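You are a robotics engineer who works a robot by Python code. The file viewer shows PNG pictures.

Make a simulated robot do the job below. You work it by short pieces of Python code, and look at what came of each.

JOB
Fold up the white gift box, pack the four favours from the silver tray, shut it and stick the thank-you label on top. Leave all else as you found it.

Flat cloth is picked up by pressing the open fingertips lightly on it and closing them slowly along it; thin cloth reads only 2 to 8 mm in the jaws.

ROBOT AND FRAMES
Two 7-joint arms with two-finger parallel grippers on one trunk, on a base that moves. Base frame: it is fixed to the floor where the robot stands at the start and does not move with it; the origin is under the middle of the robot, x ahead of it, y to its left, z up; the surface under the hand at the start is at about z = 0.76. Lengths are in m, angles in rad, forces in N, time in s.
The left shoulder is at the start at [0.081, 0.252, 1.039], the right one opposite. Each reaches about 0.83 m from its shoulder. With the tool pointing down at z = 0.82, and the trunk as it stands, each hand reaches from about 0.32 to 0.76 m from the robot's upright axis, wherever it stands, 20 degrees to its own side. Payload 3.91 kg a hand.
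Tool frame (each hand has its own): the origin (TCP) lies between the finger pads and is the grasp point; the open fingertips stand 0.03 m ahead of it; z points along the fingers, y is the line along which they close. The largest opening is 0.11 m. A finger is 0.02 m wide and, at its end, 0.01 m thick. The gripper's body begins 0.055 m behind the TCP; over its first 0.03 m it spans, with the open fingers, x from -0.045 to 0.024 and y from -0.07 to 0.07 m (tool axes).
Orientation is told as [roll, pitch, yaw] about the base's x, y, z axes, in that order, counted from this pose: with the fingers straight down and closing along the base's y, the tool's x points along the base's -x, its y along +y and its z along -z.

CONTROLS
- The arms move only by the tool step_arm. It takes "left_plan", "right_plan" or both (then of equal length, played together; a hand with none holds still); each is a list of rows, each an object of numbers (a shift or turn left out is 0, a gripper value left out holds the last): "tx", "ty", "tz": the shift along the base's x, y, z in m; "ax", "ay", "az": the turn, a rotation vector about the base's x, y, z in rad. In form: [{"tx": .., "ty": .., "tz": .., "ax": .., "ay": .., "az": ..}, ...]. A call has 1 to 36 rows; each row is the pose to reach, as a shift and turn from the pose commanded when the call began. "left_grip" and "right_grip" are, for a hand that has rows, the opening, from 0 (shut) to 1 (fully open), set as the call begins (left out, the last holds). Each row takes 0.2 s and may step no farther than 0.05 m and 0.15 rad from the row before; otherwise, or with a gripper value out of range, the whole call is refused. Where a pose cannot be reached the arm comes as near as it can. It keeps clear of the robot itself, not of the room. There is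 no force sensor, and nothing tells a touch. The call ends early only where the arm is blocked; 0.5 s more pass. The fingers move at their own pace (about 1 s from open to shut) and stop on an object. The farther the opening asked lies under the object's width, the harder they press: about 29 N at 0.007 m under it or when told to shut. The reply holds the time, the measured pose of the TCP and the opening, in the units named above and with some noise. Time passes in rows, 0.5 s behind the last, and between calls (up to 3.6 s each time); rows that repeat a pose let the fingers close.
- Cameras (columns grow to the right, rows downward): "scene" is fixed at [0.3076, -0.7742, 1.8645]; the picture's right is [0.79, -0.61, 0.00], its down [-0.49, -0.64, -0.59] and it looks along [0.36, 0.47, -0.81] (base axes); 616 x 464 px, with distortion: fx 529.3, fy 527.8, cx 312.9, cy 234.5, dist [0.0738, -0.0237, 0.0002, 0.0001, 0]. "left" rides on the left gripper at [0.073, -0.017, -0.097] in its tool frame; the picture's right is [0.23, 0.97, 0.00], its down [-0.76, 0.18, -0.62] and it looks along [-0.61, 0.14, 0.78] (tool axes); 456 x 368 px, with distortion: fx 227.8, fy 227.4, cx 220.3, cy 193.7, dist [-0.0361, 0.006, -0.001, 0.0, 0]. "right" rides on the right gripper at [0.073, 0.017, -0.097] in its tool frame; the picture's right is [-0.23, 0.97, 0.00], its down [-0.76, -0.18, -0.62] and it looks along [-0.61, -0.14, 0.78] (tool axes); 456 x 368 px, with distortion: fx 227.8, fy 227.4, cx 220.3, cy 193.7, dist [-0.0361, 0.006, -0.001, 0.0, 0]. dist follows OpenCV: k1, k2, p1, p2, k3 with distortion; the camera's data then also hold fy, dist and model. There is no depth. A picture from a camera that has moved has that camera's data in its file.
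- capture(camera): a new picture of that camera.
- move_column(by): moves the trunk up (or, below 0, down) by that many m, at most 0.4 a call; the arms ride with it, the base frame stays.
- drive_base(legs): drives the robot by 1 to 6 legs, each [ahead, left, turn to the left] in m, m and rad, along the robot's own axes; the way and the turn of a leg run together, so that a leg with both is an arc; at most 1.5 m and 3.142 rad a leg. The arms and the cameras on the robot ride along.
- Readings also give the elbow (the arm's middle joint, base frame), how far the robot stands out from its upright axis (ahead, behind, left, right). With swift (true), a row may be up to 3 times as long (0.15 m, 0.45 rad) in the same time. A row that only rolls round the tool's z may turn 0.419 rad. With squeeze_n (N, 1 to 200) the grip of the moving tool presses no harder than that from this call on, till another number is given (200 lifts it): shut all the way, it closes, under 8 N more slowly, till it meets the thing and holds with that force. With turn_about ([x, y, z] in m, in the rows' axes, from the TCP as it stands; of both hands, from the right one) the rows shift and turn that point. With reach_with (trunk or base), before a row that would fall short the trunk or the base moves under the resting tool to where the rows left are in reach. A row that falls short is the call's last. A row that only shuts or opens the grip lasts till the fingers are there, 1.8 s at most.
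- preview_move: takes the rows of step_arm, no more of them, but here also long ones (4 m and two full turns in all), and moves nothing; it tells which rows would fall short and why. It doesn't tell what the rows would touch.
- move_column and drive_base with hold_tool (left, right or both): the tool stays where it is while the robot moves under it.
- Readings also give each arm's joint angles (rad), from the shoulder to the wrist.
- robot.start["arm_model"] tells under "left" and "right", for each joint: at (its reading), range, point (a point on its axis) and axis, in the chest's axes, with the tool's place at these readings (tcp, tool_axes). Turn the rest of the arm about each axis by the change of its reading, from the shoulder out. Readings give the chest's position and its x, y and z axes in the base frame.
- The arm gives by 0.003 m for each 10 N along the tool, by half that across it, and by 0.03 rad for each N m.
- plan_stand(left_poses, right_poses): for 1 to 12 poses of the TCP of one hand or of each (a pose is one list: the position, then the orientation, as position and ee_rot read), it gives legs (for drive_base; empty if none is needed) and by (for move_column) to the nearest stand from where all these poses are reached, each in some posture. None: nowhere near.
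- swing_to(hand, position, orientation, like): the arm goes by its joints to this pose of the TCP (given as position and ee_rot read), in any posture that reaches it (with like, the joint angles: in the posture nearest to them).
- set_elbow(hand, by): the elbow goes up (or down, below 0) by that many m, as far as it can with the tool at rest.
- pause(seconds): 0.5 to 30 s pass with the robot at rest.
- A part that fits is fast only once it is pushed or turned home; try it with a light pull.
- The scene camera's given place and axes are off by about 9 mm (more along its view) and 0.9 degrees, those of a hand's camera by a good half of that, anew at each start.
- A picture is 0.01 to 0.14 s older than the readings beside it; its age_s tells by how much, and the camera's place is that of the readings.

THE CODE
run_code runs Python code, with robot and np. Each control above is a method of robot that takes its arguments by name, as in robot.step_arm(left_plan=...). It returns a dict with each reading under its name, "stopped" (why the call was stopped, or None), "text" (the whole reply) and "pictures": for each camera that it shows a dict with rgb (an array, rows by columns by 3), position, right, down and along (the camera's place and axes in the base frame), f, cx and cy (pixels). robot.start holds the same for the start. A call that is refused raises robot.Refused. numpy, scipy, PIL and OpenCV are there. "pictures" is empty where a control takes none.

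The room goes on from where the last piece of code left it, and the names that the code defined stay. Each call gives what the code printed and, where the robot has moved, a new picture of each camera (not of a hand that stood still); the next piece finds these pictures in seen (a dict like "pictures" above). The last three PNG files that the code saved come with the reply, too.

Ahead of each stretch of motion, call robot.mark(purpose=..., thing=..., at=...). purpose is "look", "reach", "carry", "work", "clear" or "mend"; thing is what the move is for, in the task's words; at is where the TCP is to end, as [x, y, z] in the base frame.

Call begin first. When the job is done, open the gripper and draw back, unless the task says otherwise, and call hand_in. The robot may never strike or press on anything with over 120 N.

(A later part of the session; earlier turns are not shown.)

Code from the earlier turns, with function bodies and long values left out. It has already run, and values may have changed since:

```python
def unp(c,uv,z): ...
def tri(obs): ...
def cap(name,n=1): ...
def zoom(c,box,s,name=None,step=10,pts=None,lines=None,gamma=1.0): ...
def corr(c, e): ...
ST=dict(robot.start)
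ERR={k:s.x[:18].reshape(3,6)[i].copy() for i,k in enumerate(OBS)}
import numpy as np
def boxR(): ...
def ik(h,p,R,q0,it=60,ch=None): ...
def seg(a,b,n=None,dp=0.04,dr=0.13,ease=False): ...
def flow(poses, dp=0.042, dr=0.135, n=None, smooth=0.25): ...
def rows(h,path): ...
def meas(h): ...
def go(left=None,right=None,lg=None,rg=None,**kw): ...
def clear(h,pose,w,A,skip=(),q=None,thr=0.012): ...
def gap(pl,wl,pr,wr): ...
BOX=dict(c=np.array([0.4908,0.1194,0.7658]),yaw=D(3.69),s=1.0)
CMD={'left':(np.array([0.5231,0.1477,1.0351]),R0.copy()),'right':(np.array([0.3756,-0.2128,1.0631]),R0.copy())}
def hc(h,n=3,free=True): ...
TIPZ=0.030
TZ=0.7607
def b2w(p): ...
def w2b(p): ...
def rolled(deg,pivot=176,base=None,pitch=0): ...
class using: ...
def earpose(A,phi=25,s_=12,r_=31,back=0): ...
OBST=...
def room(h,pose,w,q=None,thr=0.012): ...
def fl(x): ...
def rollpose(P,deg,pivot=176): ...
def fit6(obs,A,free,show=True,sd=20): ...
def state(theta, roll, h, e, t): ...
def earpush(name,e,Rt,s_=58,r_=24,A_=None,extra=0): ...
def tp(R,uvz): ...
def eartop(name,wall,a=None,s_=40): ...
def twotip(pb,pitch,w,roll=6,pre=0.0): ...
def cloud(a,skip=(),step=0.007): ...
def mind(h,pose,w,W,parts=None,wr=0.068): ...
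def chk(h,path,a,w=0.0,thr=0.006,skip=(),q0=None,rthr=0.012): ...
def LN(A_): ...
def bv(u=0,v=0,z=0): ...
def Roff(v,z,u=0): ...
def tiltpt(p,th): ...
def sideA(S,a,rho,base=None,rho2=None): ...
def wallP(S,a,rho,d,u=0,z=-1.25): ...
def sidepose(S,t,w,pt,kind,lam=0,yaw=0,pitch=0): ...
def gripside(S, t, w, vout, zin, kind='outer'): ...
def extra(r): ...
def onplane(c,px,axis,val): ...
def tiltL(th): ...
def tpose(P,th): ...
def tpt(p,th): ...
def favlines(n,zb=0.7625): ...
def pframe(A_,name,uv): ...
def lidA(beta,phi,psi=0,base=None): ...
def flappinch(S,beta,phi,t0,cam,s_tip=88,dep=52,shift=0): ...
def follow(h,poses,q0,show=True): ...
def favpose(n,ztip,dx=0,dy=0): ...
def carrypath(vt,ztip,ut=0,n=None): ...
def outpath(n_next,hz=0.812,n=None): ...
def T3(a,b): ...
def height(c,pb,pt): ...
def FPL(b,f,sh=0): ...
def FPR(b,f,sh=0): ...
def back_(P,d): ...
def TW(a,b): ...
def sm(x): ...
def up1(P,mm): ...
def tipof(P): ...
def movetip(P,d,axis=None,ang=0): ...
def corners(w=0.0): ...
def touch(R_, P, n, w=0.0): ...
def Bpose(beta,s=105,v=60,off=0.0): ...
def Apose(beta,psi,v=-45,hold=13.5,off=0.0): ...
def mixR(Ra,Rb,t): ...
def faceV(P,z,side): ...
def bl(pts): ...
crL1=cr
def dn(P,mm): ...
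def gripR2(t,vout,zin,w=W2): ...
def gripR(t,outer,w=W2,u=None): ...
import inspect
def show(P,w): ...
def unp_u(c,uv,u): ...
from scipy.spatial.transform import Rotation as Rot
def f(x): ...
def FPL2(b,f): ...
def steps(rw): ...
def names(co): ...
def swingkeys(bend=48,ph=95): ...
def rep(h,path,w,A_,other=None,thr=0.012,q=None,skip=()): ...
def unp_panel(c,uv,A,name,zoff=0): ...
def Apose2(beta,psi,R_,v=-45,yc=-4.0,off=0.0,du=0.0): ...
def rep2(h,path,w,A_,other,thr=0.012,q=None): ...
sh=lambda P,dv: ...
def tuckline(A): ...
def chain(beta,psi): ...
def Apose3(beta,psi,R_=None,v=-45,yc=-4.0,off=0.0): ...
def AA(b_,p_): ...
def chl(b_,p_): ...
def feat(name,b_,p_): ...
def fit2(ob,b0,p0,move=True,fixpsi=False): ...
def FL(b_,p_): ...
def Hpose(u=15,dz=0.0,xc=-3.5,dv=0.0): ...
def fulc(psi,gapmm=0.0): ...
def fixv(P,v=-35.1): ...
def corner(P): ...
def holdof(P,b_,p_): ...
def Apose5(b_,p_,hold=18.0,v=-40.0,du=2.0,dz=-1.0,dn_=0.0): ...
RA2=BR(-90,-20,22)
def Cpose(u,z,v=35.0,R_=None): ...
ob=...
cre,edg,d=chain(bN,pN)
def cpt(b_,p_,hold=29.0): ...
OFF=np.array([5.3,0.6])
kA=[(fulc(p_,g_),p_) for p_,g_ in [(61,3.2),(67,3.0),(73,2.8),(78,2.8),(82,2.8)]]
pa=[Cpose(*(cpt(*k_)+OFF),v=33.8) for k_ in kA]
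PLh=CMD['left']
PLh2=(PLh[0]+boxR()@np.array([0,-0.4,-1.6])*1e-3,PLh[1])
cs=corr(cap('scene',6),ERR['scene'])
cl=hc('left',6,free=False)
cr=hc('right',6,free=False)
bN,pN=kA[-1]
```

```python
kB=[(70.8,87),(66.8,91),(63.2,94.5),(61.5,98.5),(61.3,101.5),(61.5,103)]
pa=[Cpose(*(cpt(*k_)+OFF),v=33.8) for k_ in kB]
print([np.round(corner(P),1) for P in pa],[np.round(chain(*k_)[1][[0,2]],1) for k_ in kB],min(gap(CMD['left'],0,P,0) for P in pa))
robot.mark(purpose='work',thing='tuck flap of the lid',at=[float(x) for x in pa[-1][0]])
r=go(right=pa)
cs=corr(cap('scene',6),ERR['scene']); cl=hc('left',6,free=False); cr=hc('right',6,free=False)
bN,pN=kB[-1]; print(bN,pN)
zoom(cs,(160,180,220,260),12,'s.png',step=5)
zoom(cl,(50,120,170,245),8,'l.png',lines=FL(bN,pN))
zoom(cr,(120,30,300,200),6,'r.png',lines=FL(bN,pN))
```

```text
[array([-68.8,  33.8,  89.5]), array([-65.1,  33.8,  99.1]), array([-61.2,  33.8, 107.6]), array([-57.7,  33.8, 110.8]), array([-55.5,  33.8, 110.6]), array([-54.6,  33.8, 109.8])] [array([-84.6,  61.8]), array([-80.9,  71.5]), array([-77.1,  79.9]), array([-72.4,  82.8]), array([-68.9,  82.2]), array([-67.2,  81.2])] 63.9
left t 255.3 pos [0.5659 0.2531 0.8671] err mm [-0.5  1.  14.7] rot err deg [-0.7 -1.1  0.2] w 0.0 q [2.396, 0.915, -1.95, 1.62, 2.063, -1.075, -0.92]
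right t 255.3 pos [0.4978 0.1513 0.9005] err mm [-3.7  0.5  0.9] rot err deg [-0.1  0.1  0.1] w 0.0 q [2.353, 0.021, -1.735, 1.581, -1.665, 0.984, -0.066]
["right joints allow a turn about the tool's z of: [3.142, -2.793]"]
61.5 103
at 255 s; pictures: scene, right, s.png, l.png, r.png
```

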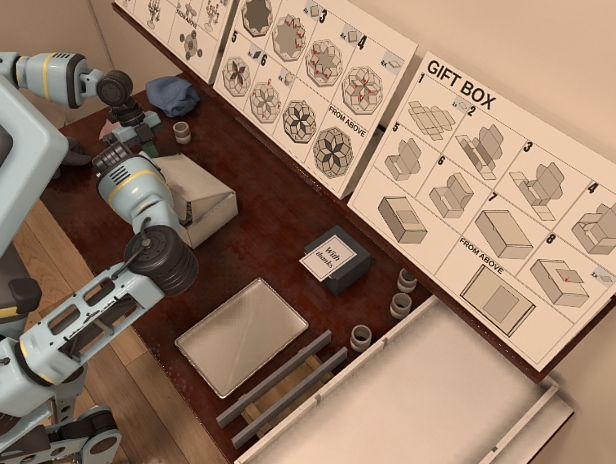

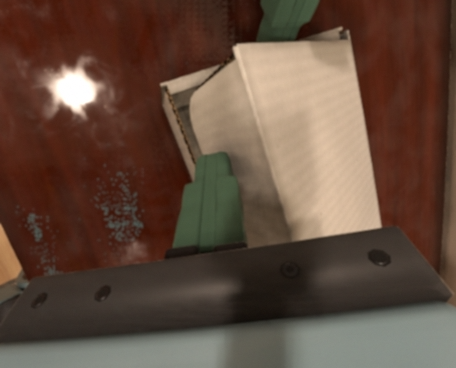

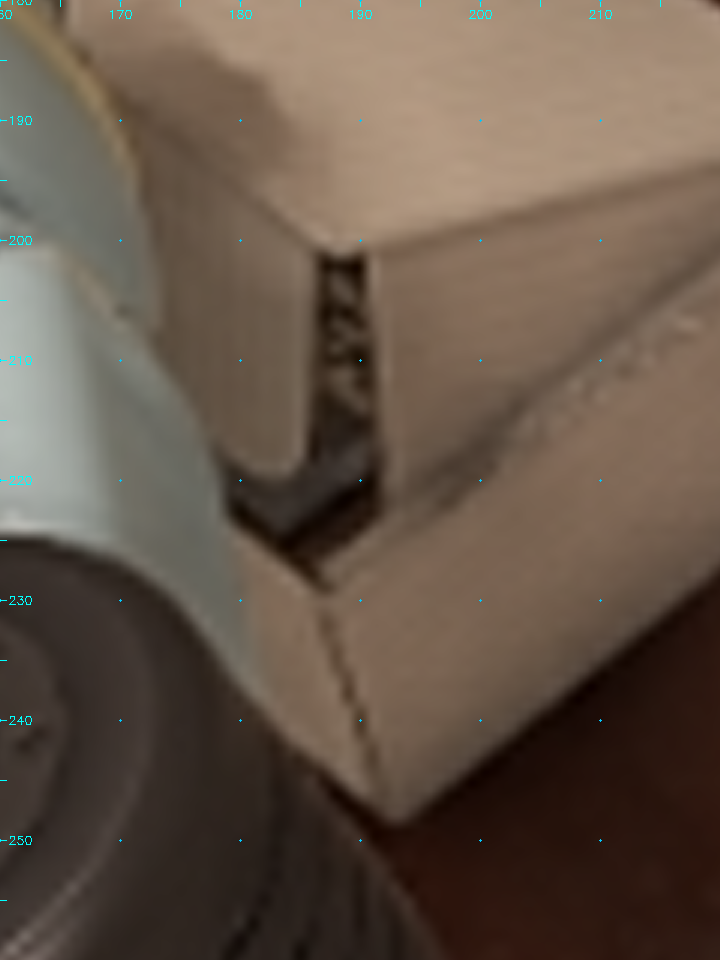

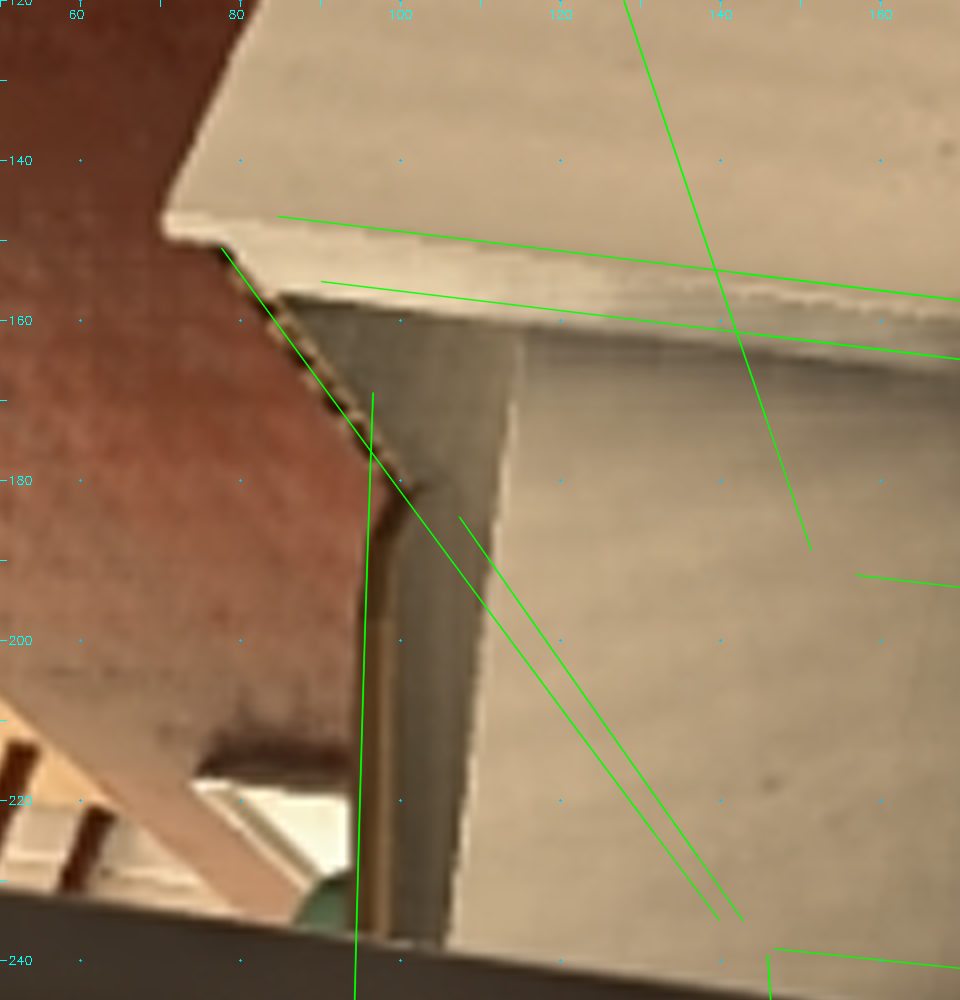

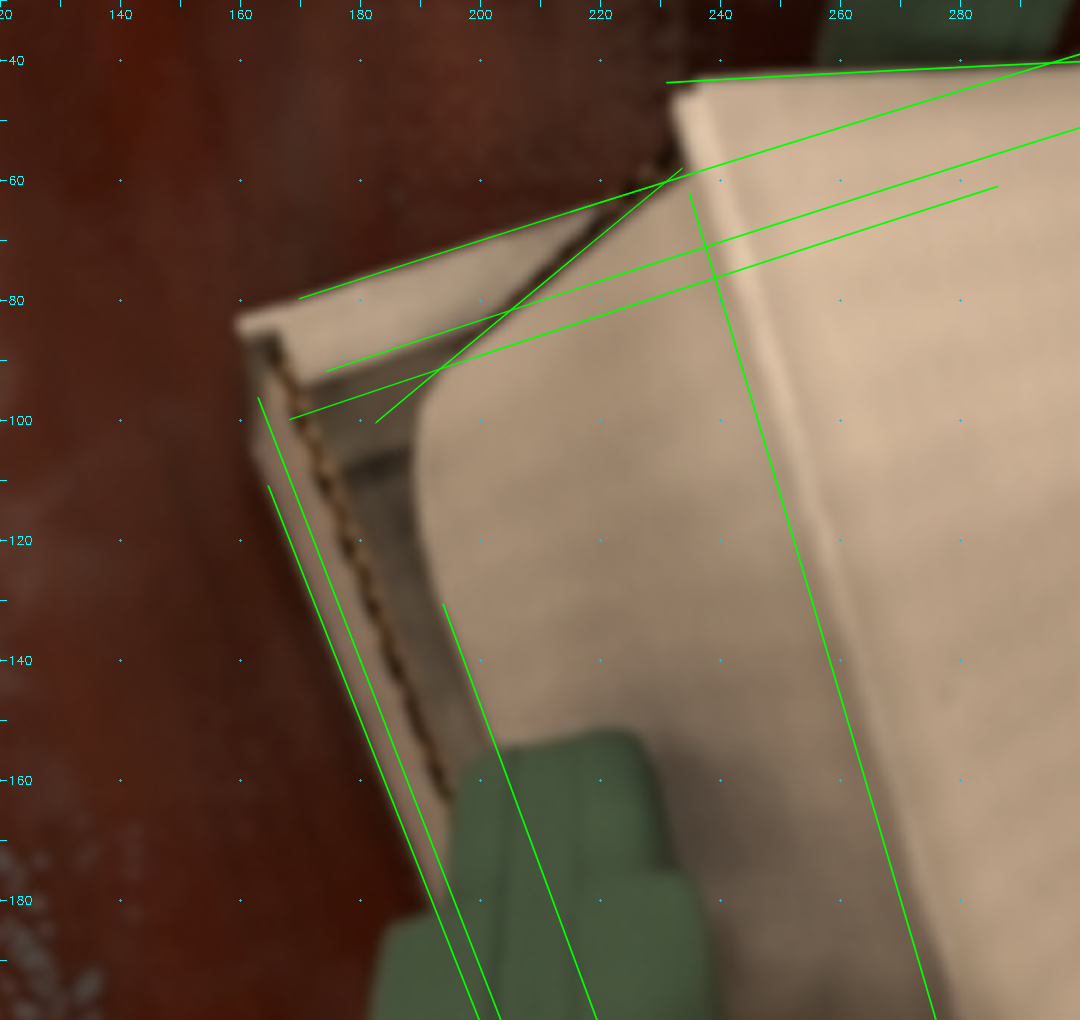

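```python
kC=[(63.8,103),(66.5,102),(69.3,100.5),(71.8,99)]
pa=[Cpose(*(cpt(*k_)+np.array([3.0,z_])),v=33.8) for k_,z_ in zip(kC,(-1,-2,-2,-2))]
cE=corner(pa[-1])
pa+=[Cpose(cE[0]-7,cE[2]+2.5,v=33.8),Cpose(cE[0]-20,cE[2]+8,v=32)]
print([np.round(corner(P),1) for P in pa],[np.round(chain(*k_)[1][[0,2]],1) for k_ in kC])
Ak=lidA(71.8,88,99); Ak['F']=93
print([[(a,b,float(c)) for a,b,c in clear('right',P,0.0,Ak,thr=0.008) if a=='F'] for P in pa])
robot.mark(purpose='work',thing='tuck flap of the lid: into the box',at=[float(x) for x in pa[-1][0]])
r=go(right=pa)
cs=corr(cap('scene',6),ERR['scene']); cl=hc('left',6,free=False); cr=hc('right',6,free=True)
bN,pN=kC[-1]
zoom(cs,(115,140,245,270),8,'s.png',lines=FL(bN,pN))
zoom(cl,(20,50,330,250),3.8,'l.png',lines=FL(bN,pN))
zoom(cr,(100,0,456,260),3.3,'r.png',lines=FL(bN,pN))
```

```text
[array([-58.1,  33.8, 102.5]), array([-59.8,  33.8,  94.9]), array([-61.6,  33.8,  88. ]), array([-63.1,  33.8,  81.8]), array([-70.1,  33.8,  84.3]), array([-83.1,  32. ,  89.8])] [array([-67.2,  75.2]), array([-68.1,  68.4]), array([-69.3,  61.4]), array([-70.2,  55.1])]
[[], [], [('F', 'f-', 6.9)], [('F', 'f+', 1.7), ('F', 'f-', 1.4)], [('F', 'f+', 6.1), ('F', 'f-', 7.8)], []]
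left t 257.4 pos [0.5659 0.2531 0.8671] err mm [-0.5  1.  14.7] rot err deg [-0.6 -1.   0.1] w 0.0 q [2.396, 0.915, -1.95, 1.62, 2.065, -1.075, -0.92]
right t 257.4 pos [0.474  0.1422 0.8795] err mm [ 0.2 -0.9  0. ] rot err deg [-0.1 -0.2  0. ] w 0.0 q [2.335, 0.045, -1.766, 1.696, -1.759, 0.965, 0.056]
["right joints allow a turn about the tool's z of: [3.491, -2.967]"]
at 257 s; pictures: scene, right, s.png, l.png, r.png
```

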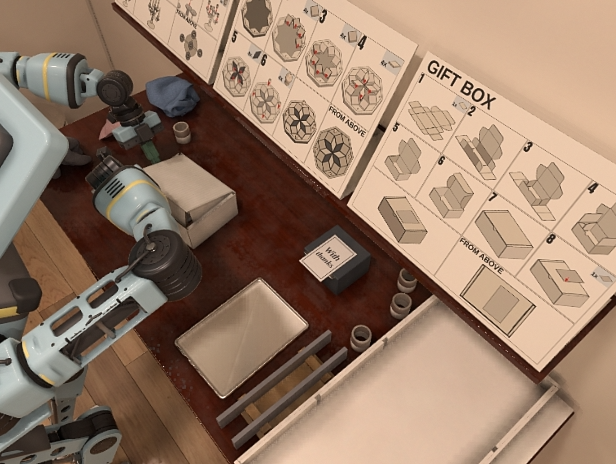

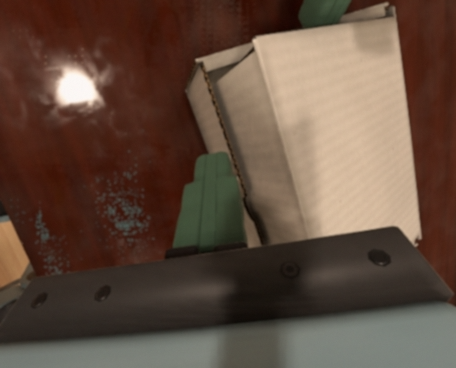

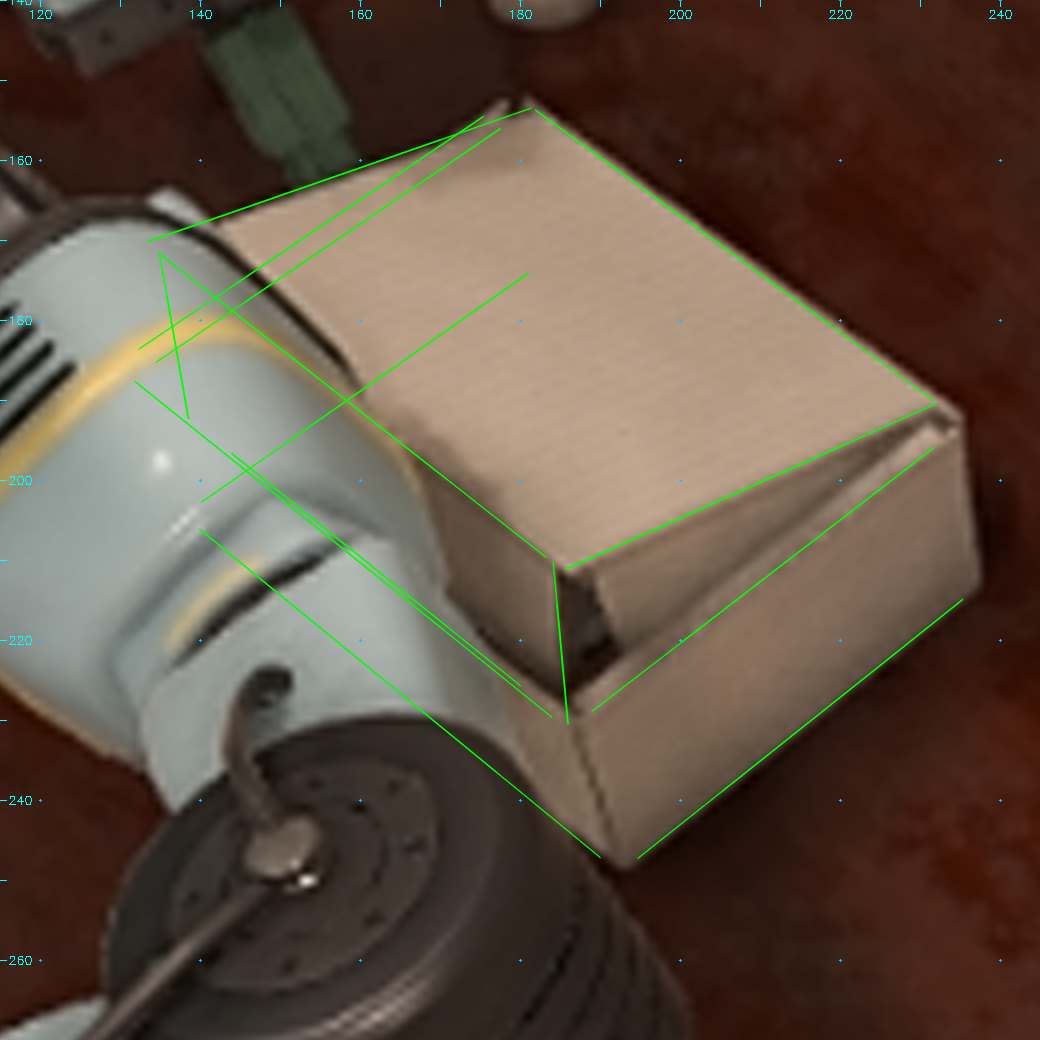

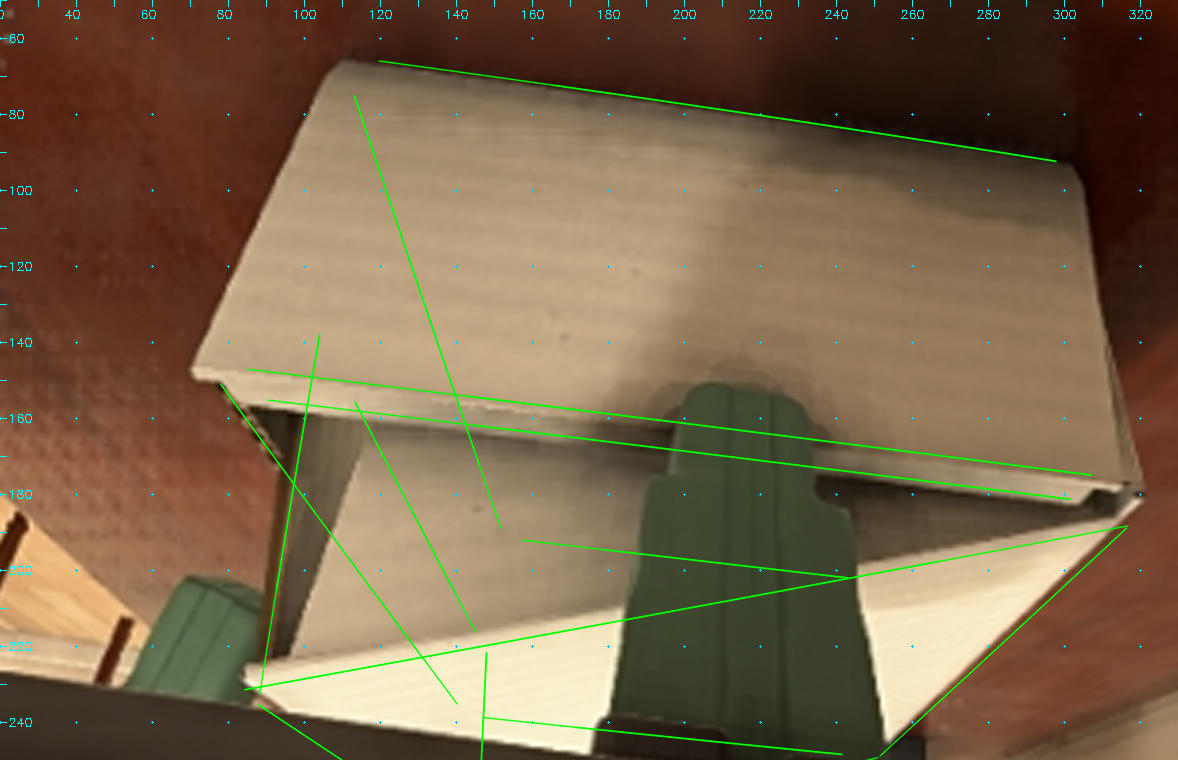

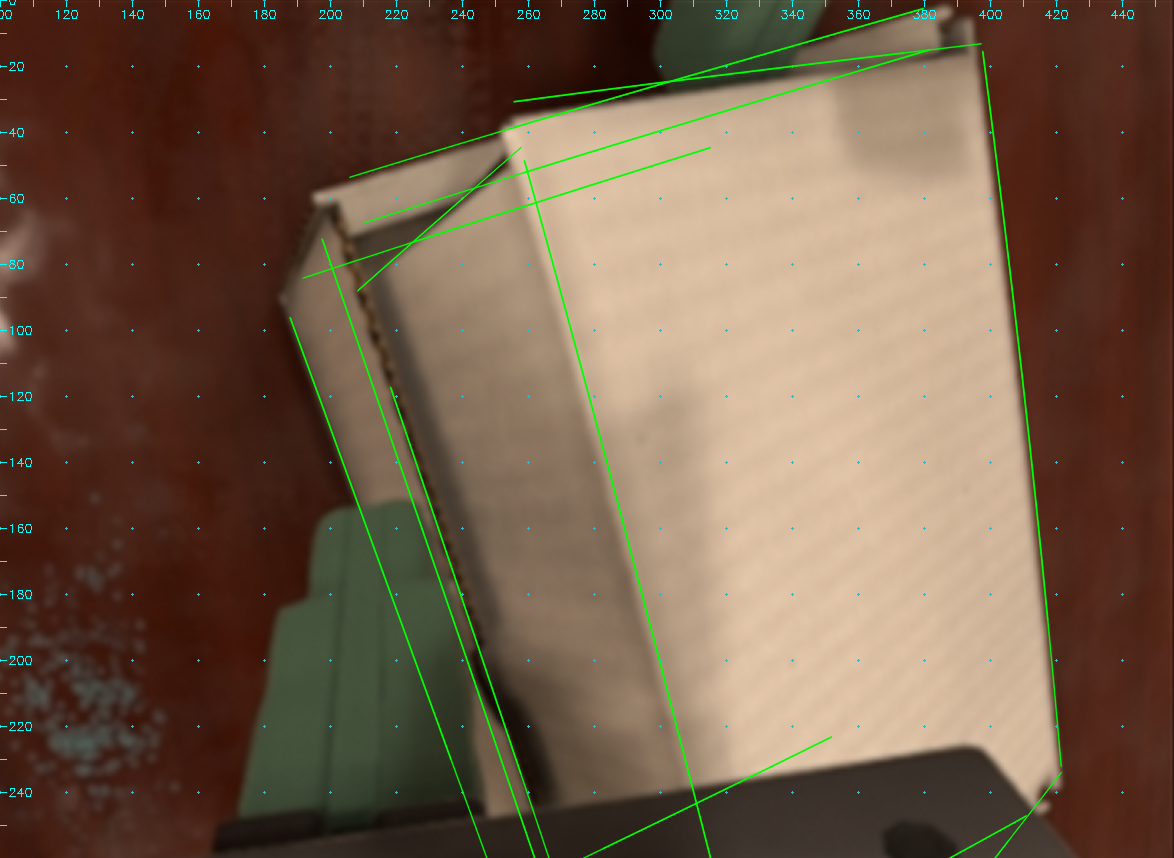

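```python
cs=corr(cap('scene',12),ERR['scene'])
zoom(cs,(285,215,385,300),11,'s.png',step=5)
zoom(cs,(450,230,616,360),7,'s2.png',step=10)
zoom(crL1,(0,0,456,368),2.5,'r.png')
print(crL1['position'],OBST)
```

```text
[ 0.41744857 -0.04463688  1.06638332] {'tray': ((0.37, -0.375, 0.76), (0.64, -0.162, 0.779)), 'disp': ((0.71, -0.33, 0.76), (0.88, -0.185, 0.84)), 'cup': ((0.67, 0.345, 0.76), (0.73, 0.41, 0.835)), 'pink': ((0.495, 0.485, 0.76), (0.69, 0.62, 0.81)), 'grey': ((0.33, 0.425, 0.76), (0.46, 0.6, 0.81)), 'rails': ((0.35, -0.47, 0.76), (0.67, -0.385, 0.818)), 'table': ((0.3, -1, 0.7), (1.0, 1, 0.7607)), 'pink2': ((0.545, 0.43, 0.76), (0.69, 0.62, 0.81))}
at 257 s; pictures: s.png, s2.png, r.png
```

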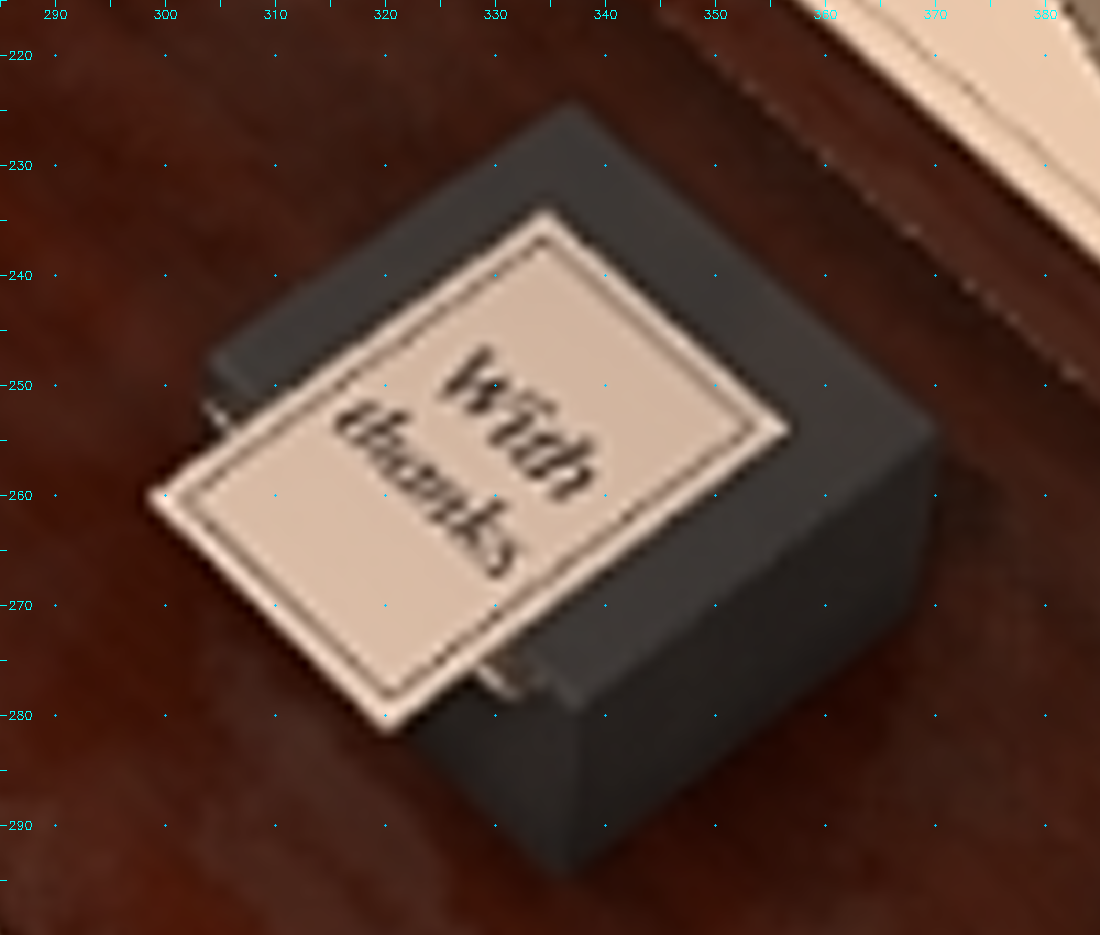

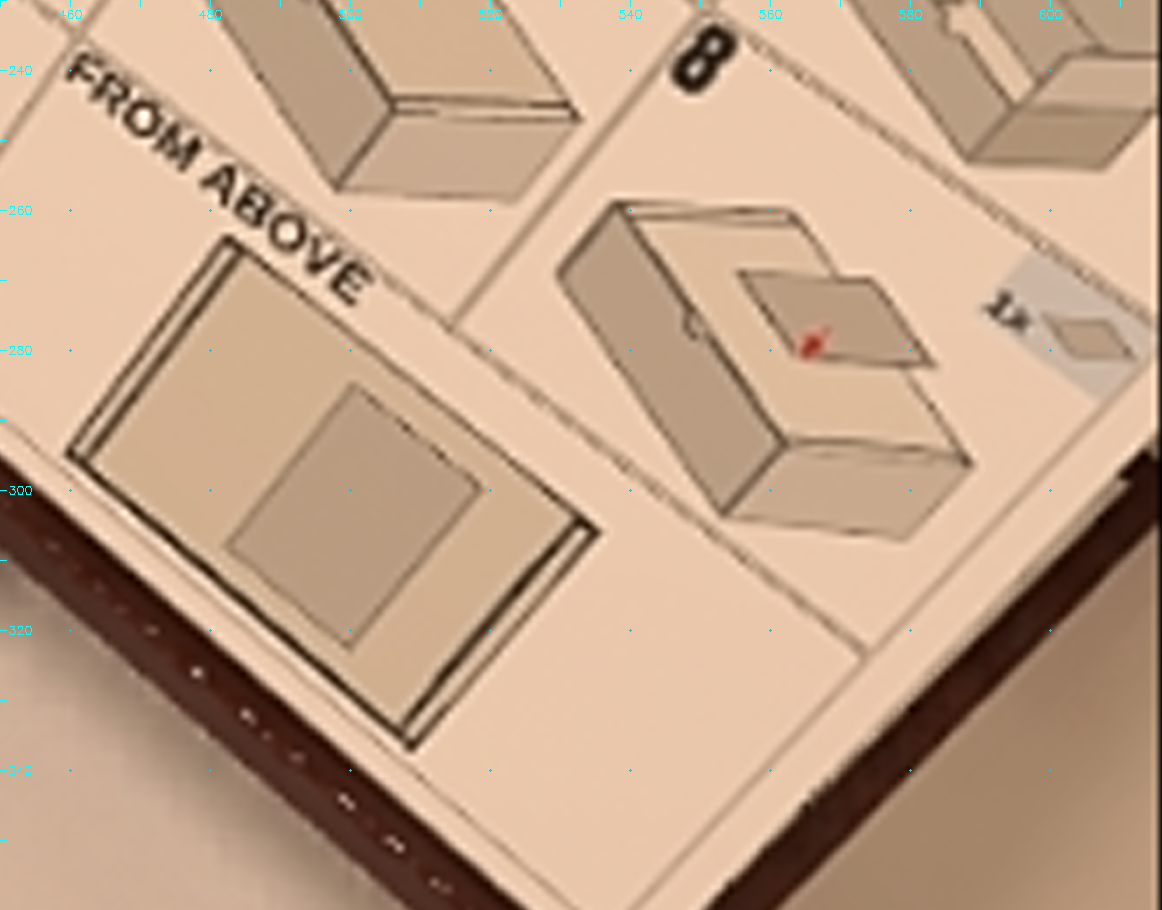

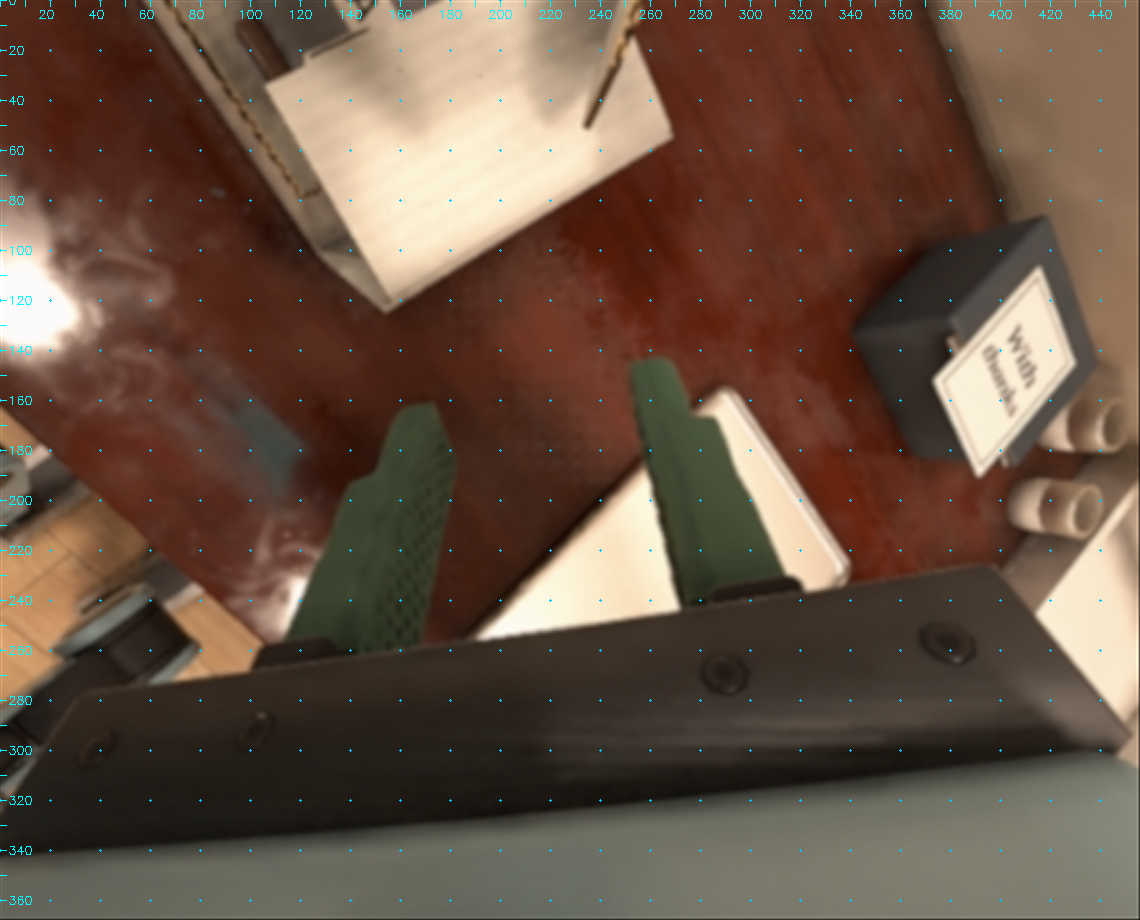

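```python
import cv2
src=np.float32([(482.5,263.5),(535.5,305.7),(508.7,337),(459.3,294.7)]); dst=np.float32([(78,109),(78,-109),(-78,-109),(-78,109)])
Hm=cv2.getPerspectiveTransform(src,dst)
lab=cv2.perspectiveTransform(np.float32([[(500.3,284.7),(518.7,299.7),(500,322.7),(482.3,308.2)]]),Hm)[0]
print(np.round(lab,1),lab.mean(0))
zoom(crL1,(335,80,450,200),9,'r.png',step=5)
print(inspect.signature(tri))
```

```text
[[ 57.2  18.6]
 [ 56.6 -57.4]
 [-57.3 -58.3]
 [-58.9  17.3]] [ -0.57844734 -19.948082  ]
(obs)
at 257 s; pictures: r.png
```

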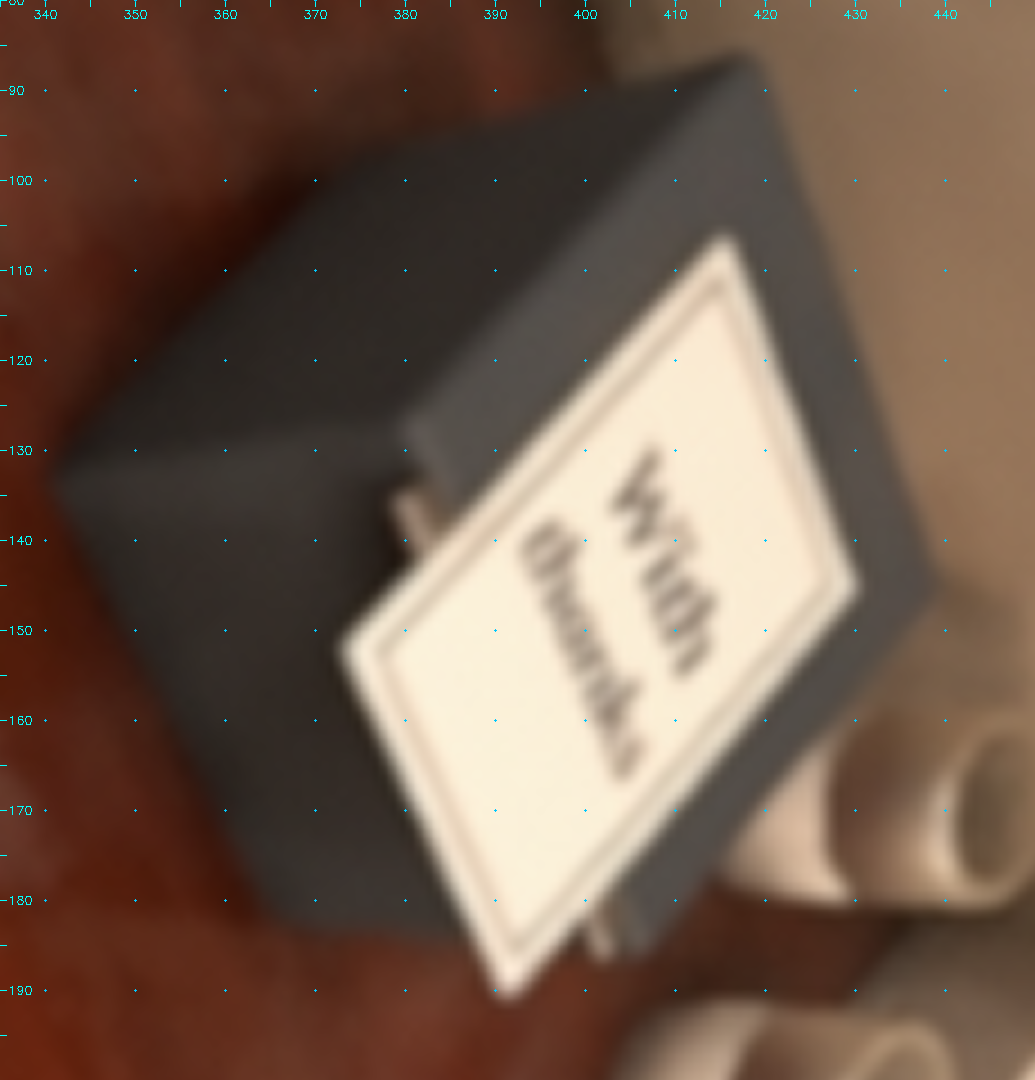

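```python
pts_={'FL':((334.6,233.7),(415.5,105.5)),'FR':((357.0,254.0),(430.7,145.3)),'NR':((320.0,282.0),(391.5,191.5)),'NL':((297.8,260.0),(372.2,152.2)),
      'dFL':((337,224.3),(418.5,85.5)),'dFR':((370.3,253.8),(439.7,144.5)),'dNL':((303.7,247.3),(379,127)),'dNR':((337.5,279),(406,187)),'barL':((303.3,251.5),(378.7,135)),'barR':((332,278.3),(402,186.7))}
T3={}
for n_,(a,b) in pts_.items():
    o=tri([(cs,a),(crL1,b)]); T3[n_]=np.array(o[0] if isinstance(o,tuple) else o); print(n_,o if not isinstance(o,tuple) else (np.round(o[0],4),np.round(o[1],4)))
print(np.linalg.norm(T3['FL']-T3['NL']),np.linalg.norm(T3['FR']-T3['NR']),np.linalg.norm(T3['FL']-T3['FR']),np.linalg.norm(T3['NL']-T3['NR']))
print('bottom corner',unp(cs,(336.3,295.3),TZ),unp(crL1,(340.5,133),TZ),unp(crL1,(365,182.5),TZ))
```

```text
FL (array([ 0.8104, -0.2081,  0.8336]), array([[-0.1,  0.3],
       [ 0.4, -0.4]]))
FR (array([ 0.8163, -0.2864,  0.8344]), array([[-0. ,  0.1],
       [ 0.1, -0. ]]))
NR (array([ 0.6996, -0.2955,  0.8336]), array([[-0. ,  0.1],
       [ 0.1, -0.1]]))
NL (array([ 0.6936, -0.217 ,  0.8329]), array([[-0.2,  0.5],
       [ 0.6, -0.6]]))
dFL (array([ 0.8349, -0.1867,  0.8306]), array([[-0. ,  0.1],
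       [ 0.1, -0.1]]))
dFR (array([ 0.8438, -0.3029,  0.8314]), array([[ 0. , -0.1],
       [-0.2,  0.2]]))
dNL (array([ 0.727 , -0.1946,  0.8302]), array([[-0.2,  0.6],
       [ 0.7, -0.8]]))
dNR (array([ 0.736 , -0.3131,  0.8322]), array([[-0.2,  0.6],
       [ 0.8, -0.7]]))
barL (array([ 0.7191, -0.204 ,  0.8311]), array([[-0.1,  0.4],
       [ 0.4, -0.5]]))
barR (array([ 0.7263, -0.3049,  0.8335]), array([[-0.3,  0.7],
       [ 0.8, -0.7]]))
0.11715826805373243 0.11700312611179113 0.07847815644870106 0.07877210926051759
bottom corner [ 0.73632784 -0.31383897  0.7607    ] [ 0.72574848 -0.1958782   0.7607    ] [ 0.73307288 -0.30999381  0.7607    ]
at 257 s; pictures: none, as the robot has not moved
```

```python
LC=(T3['FL']+T3['FR']+T3['NL']+T3['NR'])/4
ax=(T3['FL']+T3['FR']-T3['NL']-T3['NR']); LY=np.degrees(np.arctan2(ax[1],ax[0])); LN0=(T3['NL']+T3['NR'])/2
print(LC,LY,LN0)
def Rz(a): return Rot.from_euler('z',a,degrees=True).as_matrix()
def Rhor(head,pitch):
    # tool z along heading, pitched down by pitch; y up; x to the left
    z_=np.array([np.cos(np.radians(pitch)),0,-np.sin(np.radians(pitch))]); x_=np.array([0,1.,0]); y_=np.cross(z_,x_)
    return Rz(head)@np.c_[x_,y_,z_]
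print(np.round(Rhor(0,15),2))
def tipat(p,R_): return (np.array(p)-R_[:,2]*TIPZ,R_)
by=np.degrees(BOX['yaw'])
for gam in (0,10,20,30,40):
    Rg=Rhor(LY+gam,15); tipg=LN0+Rz(LY)@np.array([0.014,0,0])
    G=tipat(tipg,Rg); PRE=back_(G,0.05)
    Pl=tipat(b2w(np.array([-44,-20,95])),Rhor(by+gam,9)); Pl2=back_(Pl,0.045)
    pth=flow([CMD['right'],tp(RA2,(-105,0,120)),tipat((0.53,-0.1,0.90),mixR(RA2,Rg,0.6)),PRE],n=14)+seg(PRE,G,n=2)+seg(G,up1(G,50),n=2)+seg(up1(G,50),up1(Pl,30),n=12)+[Pl,Pl2]
    t=robot.preview_move(right_plan=rows('right',pth))['text']
    q=np.array(ST['right_joint angles']); qs=[]
    for P in pth: q,e=ik('right',P[0],P[1],q); qs.append(q)
    print(gam,t[:330].replace('\n','|')); print('   ',np.round(qs[15],2),np.round(qs[-1],2),room('right',G,0.026,qs[15],0.03),room('right',PRE,0.026,qs[13],0.03))
```

```text
[ 0.75496973 -0.25174473  0.83361603] 4.417060575454425 [ 0.69660432 -0.25625319  0.83327077]
[[ 0.    0.26  0.97]
 [ 1.    0.    0.  ]
 [ 0.    0.97 -0.26]]
0 right hand would fall short: row 11, 12, 13, 14, 15, 16, 17, 18, 19, 20, 21, 22, 23, 24, 25, 26, 27, 28, 29, 30, 31, 32 (row 11: joint 5 at its end (1 is at the shoulder); short by 0.036 m and 0.07 rad; another posture of the arm reaches the last pose; with reach_with the robot looks for a place from which the rows are in reach)
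    [ 1.04 -0.37  0.45  1.77 -2.86  0.92 -2.33] [ 0.17 -0.4  -0.49  2.05 -2.86  0.29 -2.39] [('tray', 'hand', 9), ('tray', 'forearm', -15), ('disp', 'hand', 2), ('table', 'hand', 27), ('table', 'forearm', -24)] [('tray', 'hand', 22), ('tray', 'forearm', -3), ('table', 'forearm', -23)]
10 right hand would fall short: row 21, 22, 23, 24, 25, 26, 27, 28, 29, 30, 31, 32 (row 21: joint 5 at its end (1 is at the shoulder); short by 0.015 m and 0.0 rad; another posture of the arm reaches the last pose; with reach_with the robot looks for a place from which the rows are in reach)
    [ 1.13  0.69 -0.59  1.74 -2.84  0.6  -1.  ] [ 0.28 -0.4  -0.45  2.1  -2.86  0.54 -2.29] [('tray', 'hand', 9), ('tray', 'forearm', 20), ('disp', 'hand', 0), ('rails', 'forearm', -22), ('table', 'hand', 27), ('table', 'forearm', 22)] [('tray', 'hand', 22), ('rails', 'forearm', -5)]
20 right hand would fall short: row 25, 26, 27, 28, 29, 30, 31, 32 (row 25: the arm would meet the robot's body; short by 0.011 m and 0.0 rad; another posture of the arm reaches the last pose; with reach_with the robot looks for a place from which the rows are in reach)
    [ 1.5   0.94 -1.14  1.67 -2.82  0.29 -0.65] [ 0.4  -0.4  -0.42  2.14 -2.86  0.78 -2.23] [('tray', 'hand', 9), ('disp', 'hand', 0), ('rails', 'hand', 18), ('rails', 'forearm', 18), ('table', 'hand', 27)] [('tray', 'hand', 22), ('rails', 'hand', 15), ('rails', 'wrist', 22)]
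30 right hand would fall short: row 29, 30, 31, 32 (row 29: the arm would meet the robot's body; short by 0.014 m and 0.0 rad; another posture of the arm reaches the last pose; with reach_with the robot looks for a place from which the rows are in reach)
    [ 1.8   0.99 -1.55  1.55 -2.84 -0.01 -0.49] [ 0.5  -0.4  -0.4   2.15 -2.86  0.97 -2.19] [('tray', 'hand', 9), ('disp', 'hand', 0), ('rails', 'hand', 7), ('rails', 'wrist', 7), ('table', 'hand', 27)] [('tray', 'hand', 22), ('rails', 'hand', 0), ('rails', 'wrist', 19)]
40 every row is in reach
    [ 2.1   0.93 -1.99  1.4  -2.55 -0.34 -0.65] [ 1.06  0.35 -0.87  2.11 -2.82  0.69 -1.26] [('tray', 'hand', 9), ('disp', 'hand', 0), ('rails', 'hand', 2), ('rails', 'wrist', 6), ('table', 'hand', 27)] [('tray', 'hand', 22), ('disp', 'hand', 29), ('rails', 'hand', 0), ('rails', 'wrist', 19)]
at 257 s; pictures: scene
```

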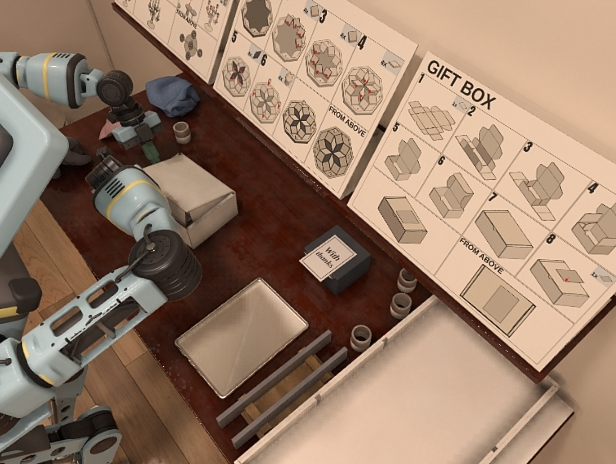

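```python
def labelpath(gam,p,pp,dep=0.014,side=0.0):
    Rg=Rhor(LY+gam,p); tipg=LN0+Rz(LY)@np.array([dep,side,0])
    G=tipat(tipg,Rg); PRE=back_(G,0.05)
    Rrel=Rhor(gam,0)                      # tool in label frame once the label lies flat between the pads
    Rl=Rz(by)@Rot.from_euler('y',pp,degrees=True).as_matrix()
    Rp=Rl@Rrel
    far=b2w(np.array([57.5,-20,80.]))
    tipp=far+Rl@np.array([-0.115+dep,side,0])
    Pl=tipat(tipp,Rp); Pl1=tipat(b2w(np.array([-57.5+dep*1e3,-20+side*1e3,94])),Rp); Pl2=(Pl1[0]-Rz(by+gam)@np.array([0.045,0,0]),Rp)
    pth=flow([CMD['right'],tp(RA2,(-105,0,120)),tipat((0.55,-0.1,0.90),mixR(RA2,Rg,0.6)),PRE],n=14)+seg(PRE,G,n=2)+seg(G,up1(G,70),n=2)+seg(up1(G,70),up1(Pl,20),n=12)+[Pl,Pl1,Pl2]
    return pth,G,PRE,Pl
for p_ in (25,32,40):
  for gam in (0,10,20,30):
    for pp in (p_-10,p_):
        pth,G,PRE,Pl=labelpath(gam,p_,pp)
        t=robot.preview_move(right_plan=rows('right',pth))['text']
        q=np.array(ST['right_joint angles']); qs=[]
        for P in pth: q,e=ik('right',P[0],P[1],q); qs.append(q)
        print(p_,gam,pp,'OK' if 'every row' in t else t[27:45]+'..'+t[t.find('(row'):][:62],np.round(qs[15],2),np.round(qs[-1],2),[x for x in room('right',G,0.026,qs[15],0.025)+room('right',PRE,0.026,qs[13],0.025) if x[0]!='disp'])
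```

```text
25 0 15 : row 15, 16 (row ..(row 15: joint 5 at its end (1 is at the shoulder); short by 0 [ 1.45  0.79 -0.98  1.77 -2.86  0.91 -0.6 ] [ 2.36 -0.18 -2.15  2.01 -2.77  1.69  0.72] []
25 0 25 : row 15, 16 (row ..(row 15: joint 5 at its end (1 is at the shoulder); short by 0 [ 1.45  0.79 -0.98  1.77 -2.86  0.91 -0.6 ] [ 2.05  0.02 -1.8   2.01 -2.86  1.72  0.26] []
25 10 15 : row 23, 24, 25, ..(row 23: joint 5 at its end (1 is at the shoulder); short by 0 [ 1.92  0.94 -1.63  1.74 -2.84  0.58 -0.29] [ 2.66 -0.3  -2.39  2.1  -2.8   1.44  1.11] []
25 10 25 OK [ 1.92  0.94 -1.63  1.74 -2.84  0.58 -0.29] [ 2.22  0.11 -1.95  2.11 -2.86  1.46  0.43] []
25 20 15 : row 26, 27, 28, ..(row 26: joint 5 at its end (1 is at the shoulder); short by 0 [ 2.13  0.95 -1.92  1.67 -2.84  0.29 -0.23] [ 2.66 -0.19 -2.36  2.15 -2.86  1.33  1.04] []
25 20 25 : row 32, 33 (row ..(row 32: joint 5 at its end (1 is at the shoulder); short by 0 [ 2.13  0.95 -1.92  1.67 -2.84  0.29 -0.23] [ 2.75 -0.09 -2.41  2.15 -2.86  1.09  1.07] []
25 30 15 : row 29, 30, 31, ..(row 29: joint 5 at its end (1 is at the shoulder); short by 0 [ 2.24  0.93 -2.07  1.56 -2.33  0.01 -0.74] [ 0.56 -0.33 -0.42  2.15 -2.86  1.03 -1.96] [('rails', 'hand', 17), ('rails', 'hand', 11)]
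25 30 25 : row 32, 33 (row ..(row 32: joint 5 at its end (1 is at the shoulder); short by 0 [ 2.24  0.93 -2.07  1.56 -2.33  0.01 -0.74] [ 0.97  0.13 -0.73  2.15 -2.86  1.15 -1.15] [('rails', 'hand', 17), ('rails', 'hand', 11)]
32 0 22 OK [ 2.3   0.8  -2.08  1.74 -2.71  0.75  0.02] [ 2.22 -0.05 -1.97  2.01 -2.78  1.68  0.47] []
32 0 32 OK [ 2.3   0.8  -2.08  1.74 -2.71  0.75  0.02] [ 2.33 -0.04 -1.94  2.   -2.53  1.53  0.46] []
32 10 22 OK [ 2.27  0.87 -2.03  1.71 -2.65  0.54 -0.21] [ 2.35  0.02 -2.1   2.11 -2.86  1.45  0.62] []
32 10 32 OK [ 2.27  0.87 -2.03  1.71 -2.65  0.54 -0.21] [ 2.25  0.13 -1.9   2.09 -2.69  1.39  0.38] []
32 20 22 : row 28, 29, 30, ..(row 28: joint 5 at its end (1 is at the shoulder); short by 0 [ 2.26  0.9  -2.03  1.64 -2.41  0.32 -0.55] [ 2.59 -0.02 -2.27  2.15 -2.86  1.2   0.87] []
32 20 32 OK [ 2.26  0.9  -2.03  1.64 -2.41  0.32 -0.55] [ 2.13  0.3  -1.82  2.14 -2.81  1.19  0.24] []
32 30 22 : row 30, 31, 32, ..(row 30: joint 5 at its end (1 is at the shoulder); short by 0 [ 2.33  0.88 -2.14  1.55 -1.43  0.14 -1.58] [ 0.89  0.12 -0.69  2.15 -2.86  1.06 -1.26] [('rails', 'hand', 24)]
32 30 32 OK [ 2.33  0.88 -2.14  1.55 -1.43  0.14 -1.58] [ 1.99  0.45 -1.71  2.14 -2.85  0.94  0.05] [('rails', 'hand', 24)]
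40 0 30 OK [ 2.34  0.77 -2.07  1.69 -2.4   0.74 -0.22] [ 2.31 -0.05 -1.94  2.   -2.58  1.56  0.47] []
40 0 40 OK [ 2.34  0.77 -2.07  1.69 -2.4   0.74 -0.22] [ 2.4  -0.03 -1.92  1.96 -2.33  1.41  0.41] []
40 10 30 OK [ 2.33  0.83 -2.04  1.66 -2.27  0.57 -0.5 ] [ 2.22  0.13 -1.9   2.1  -2.75  1.42  0.37] []
40 10 40 OK [ 2.33  0.83 -2.04  1.66 -2.27  0.57 -0.5 ] [ 2.34  0.13 -1.89  2.05 -2.48  1.27  0.35] []
40 20 30 OK [ 2.32  0.86 -2.04  1.6  -1.97  0.42 -0.92] [ 2.27  0.25 -1.98  2.15 -2.86  1.16  0.42] []
40 20 40 OK [ 2.32  0.86 -2.04  1.6  -1.97  0.42 -0.92] [ 2.24  0.29 -1.84  2.1  -2.59  1.09  0.24] []
40 30 30 OK [ 2.25  0.88 -1.95  1.5  -1.48  0.41 -1.57] [ 1.7   0.46 -1.44  2.15 -2.86  1.01 -0.24] []
40 30 40 OK [ 2.25  0.88 -1.95  1.5  -1.48  0.41 -1.57] [ 2.12  0.44 -1.77  2.1  -2.63  0.87  0.09] []
at 257 s; pictures: scene
```

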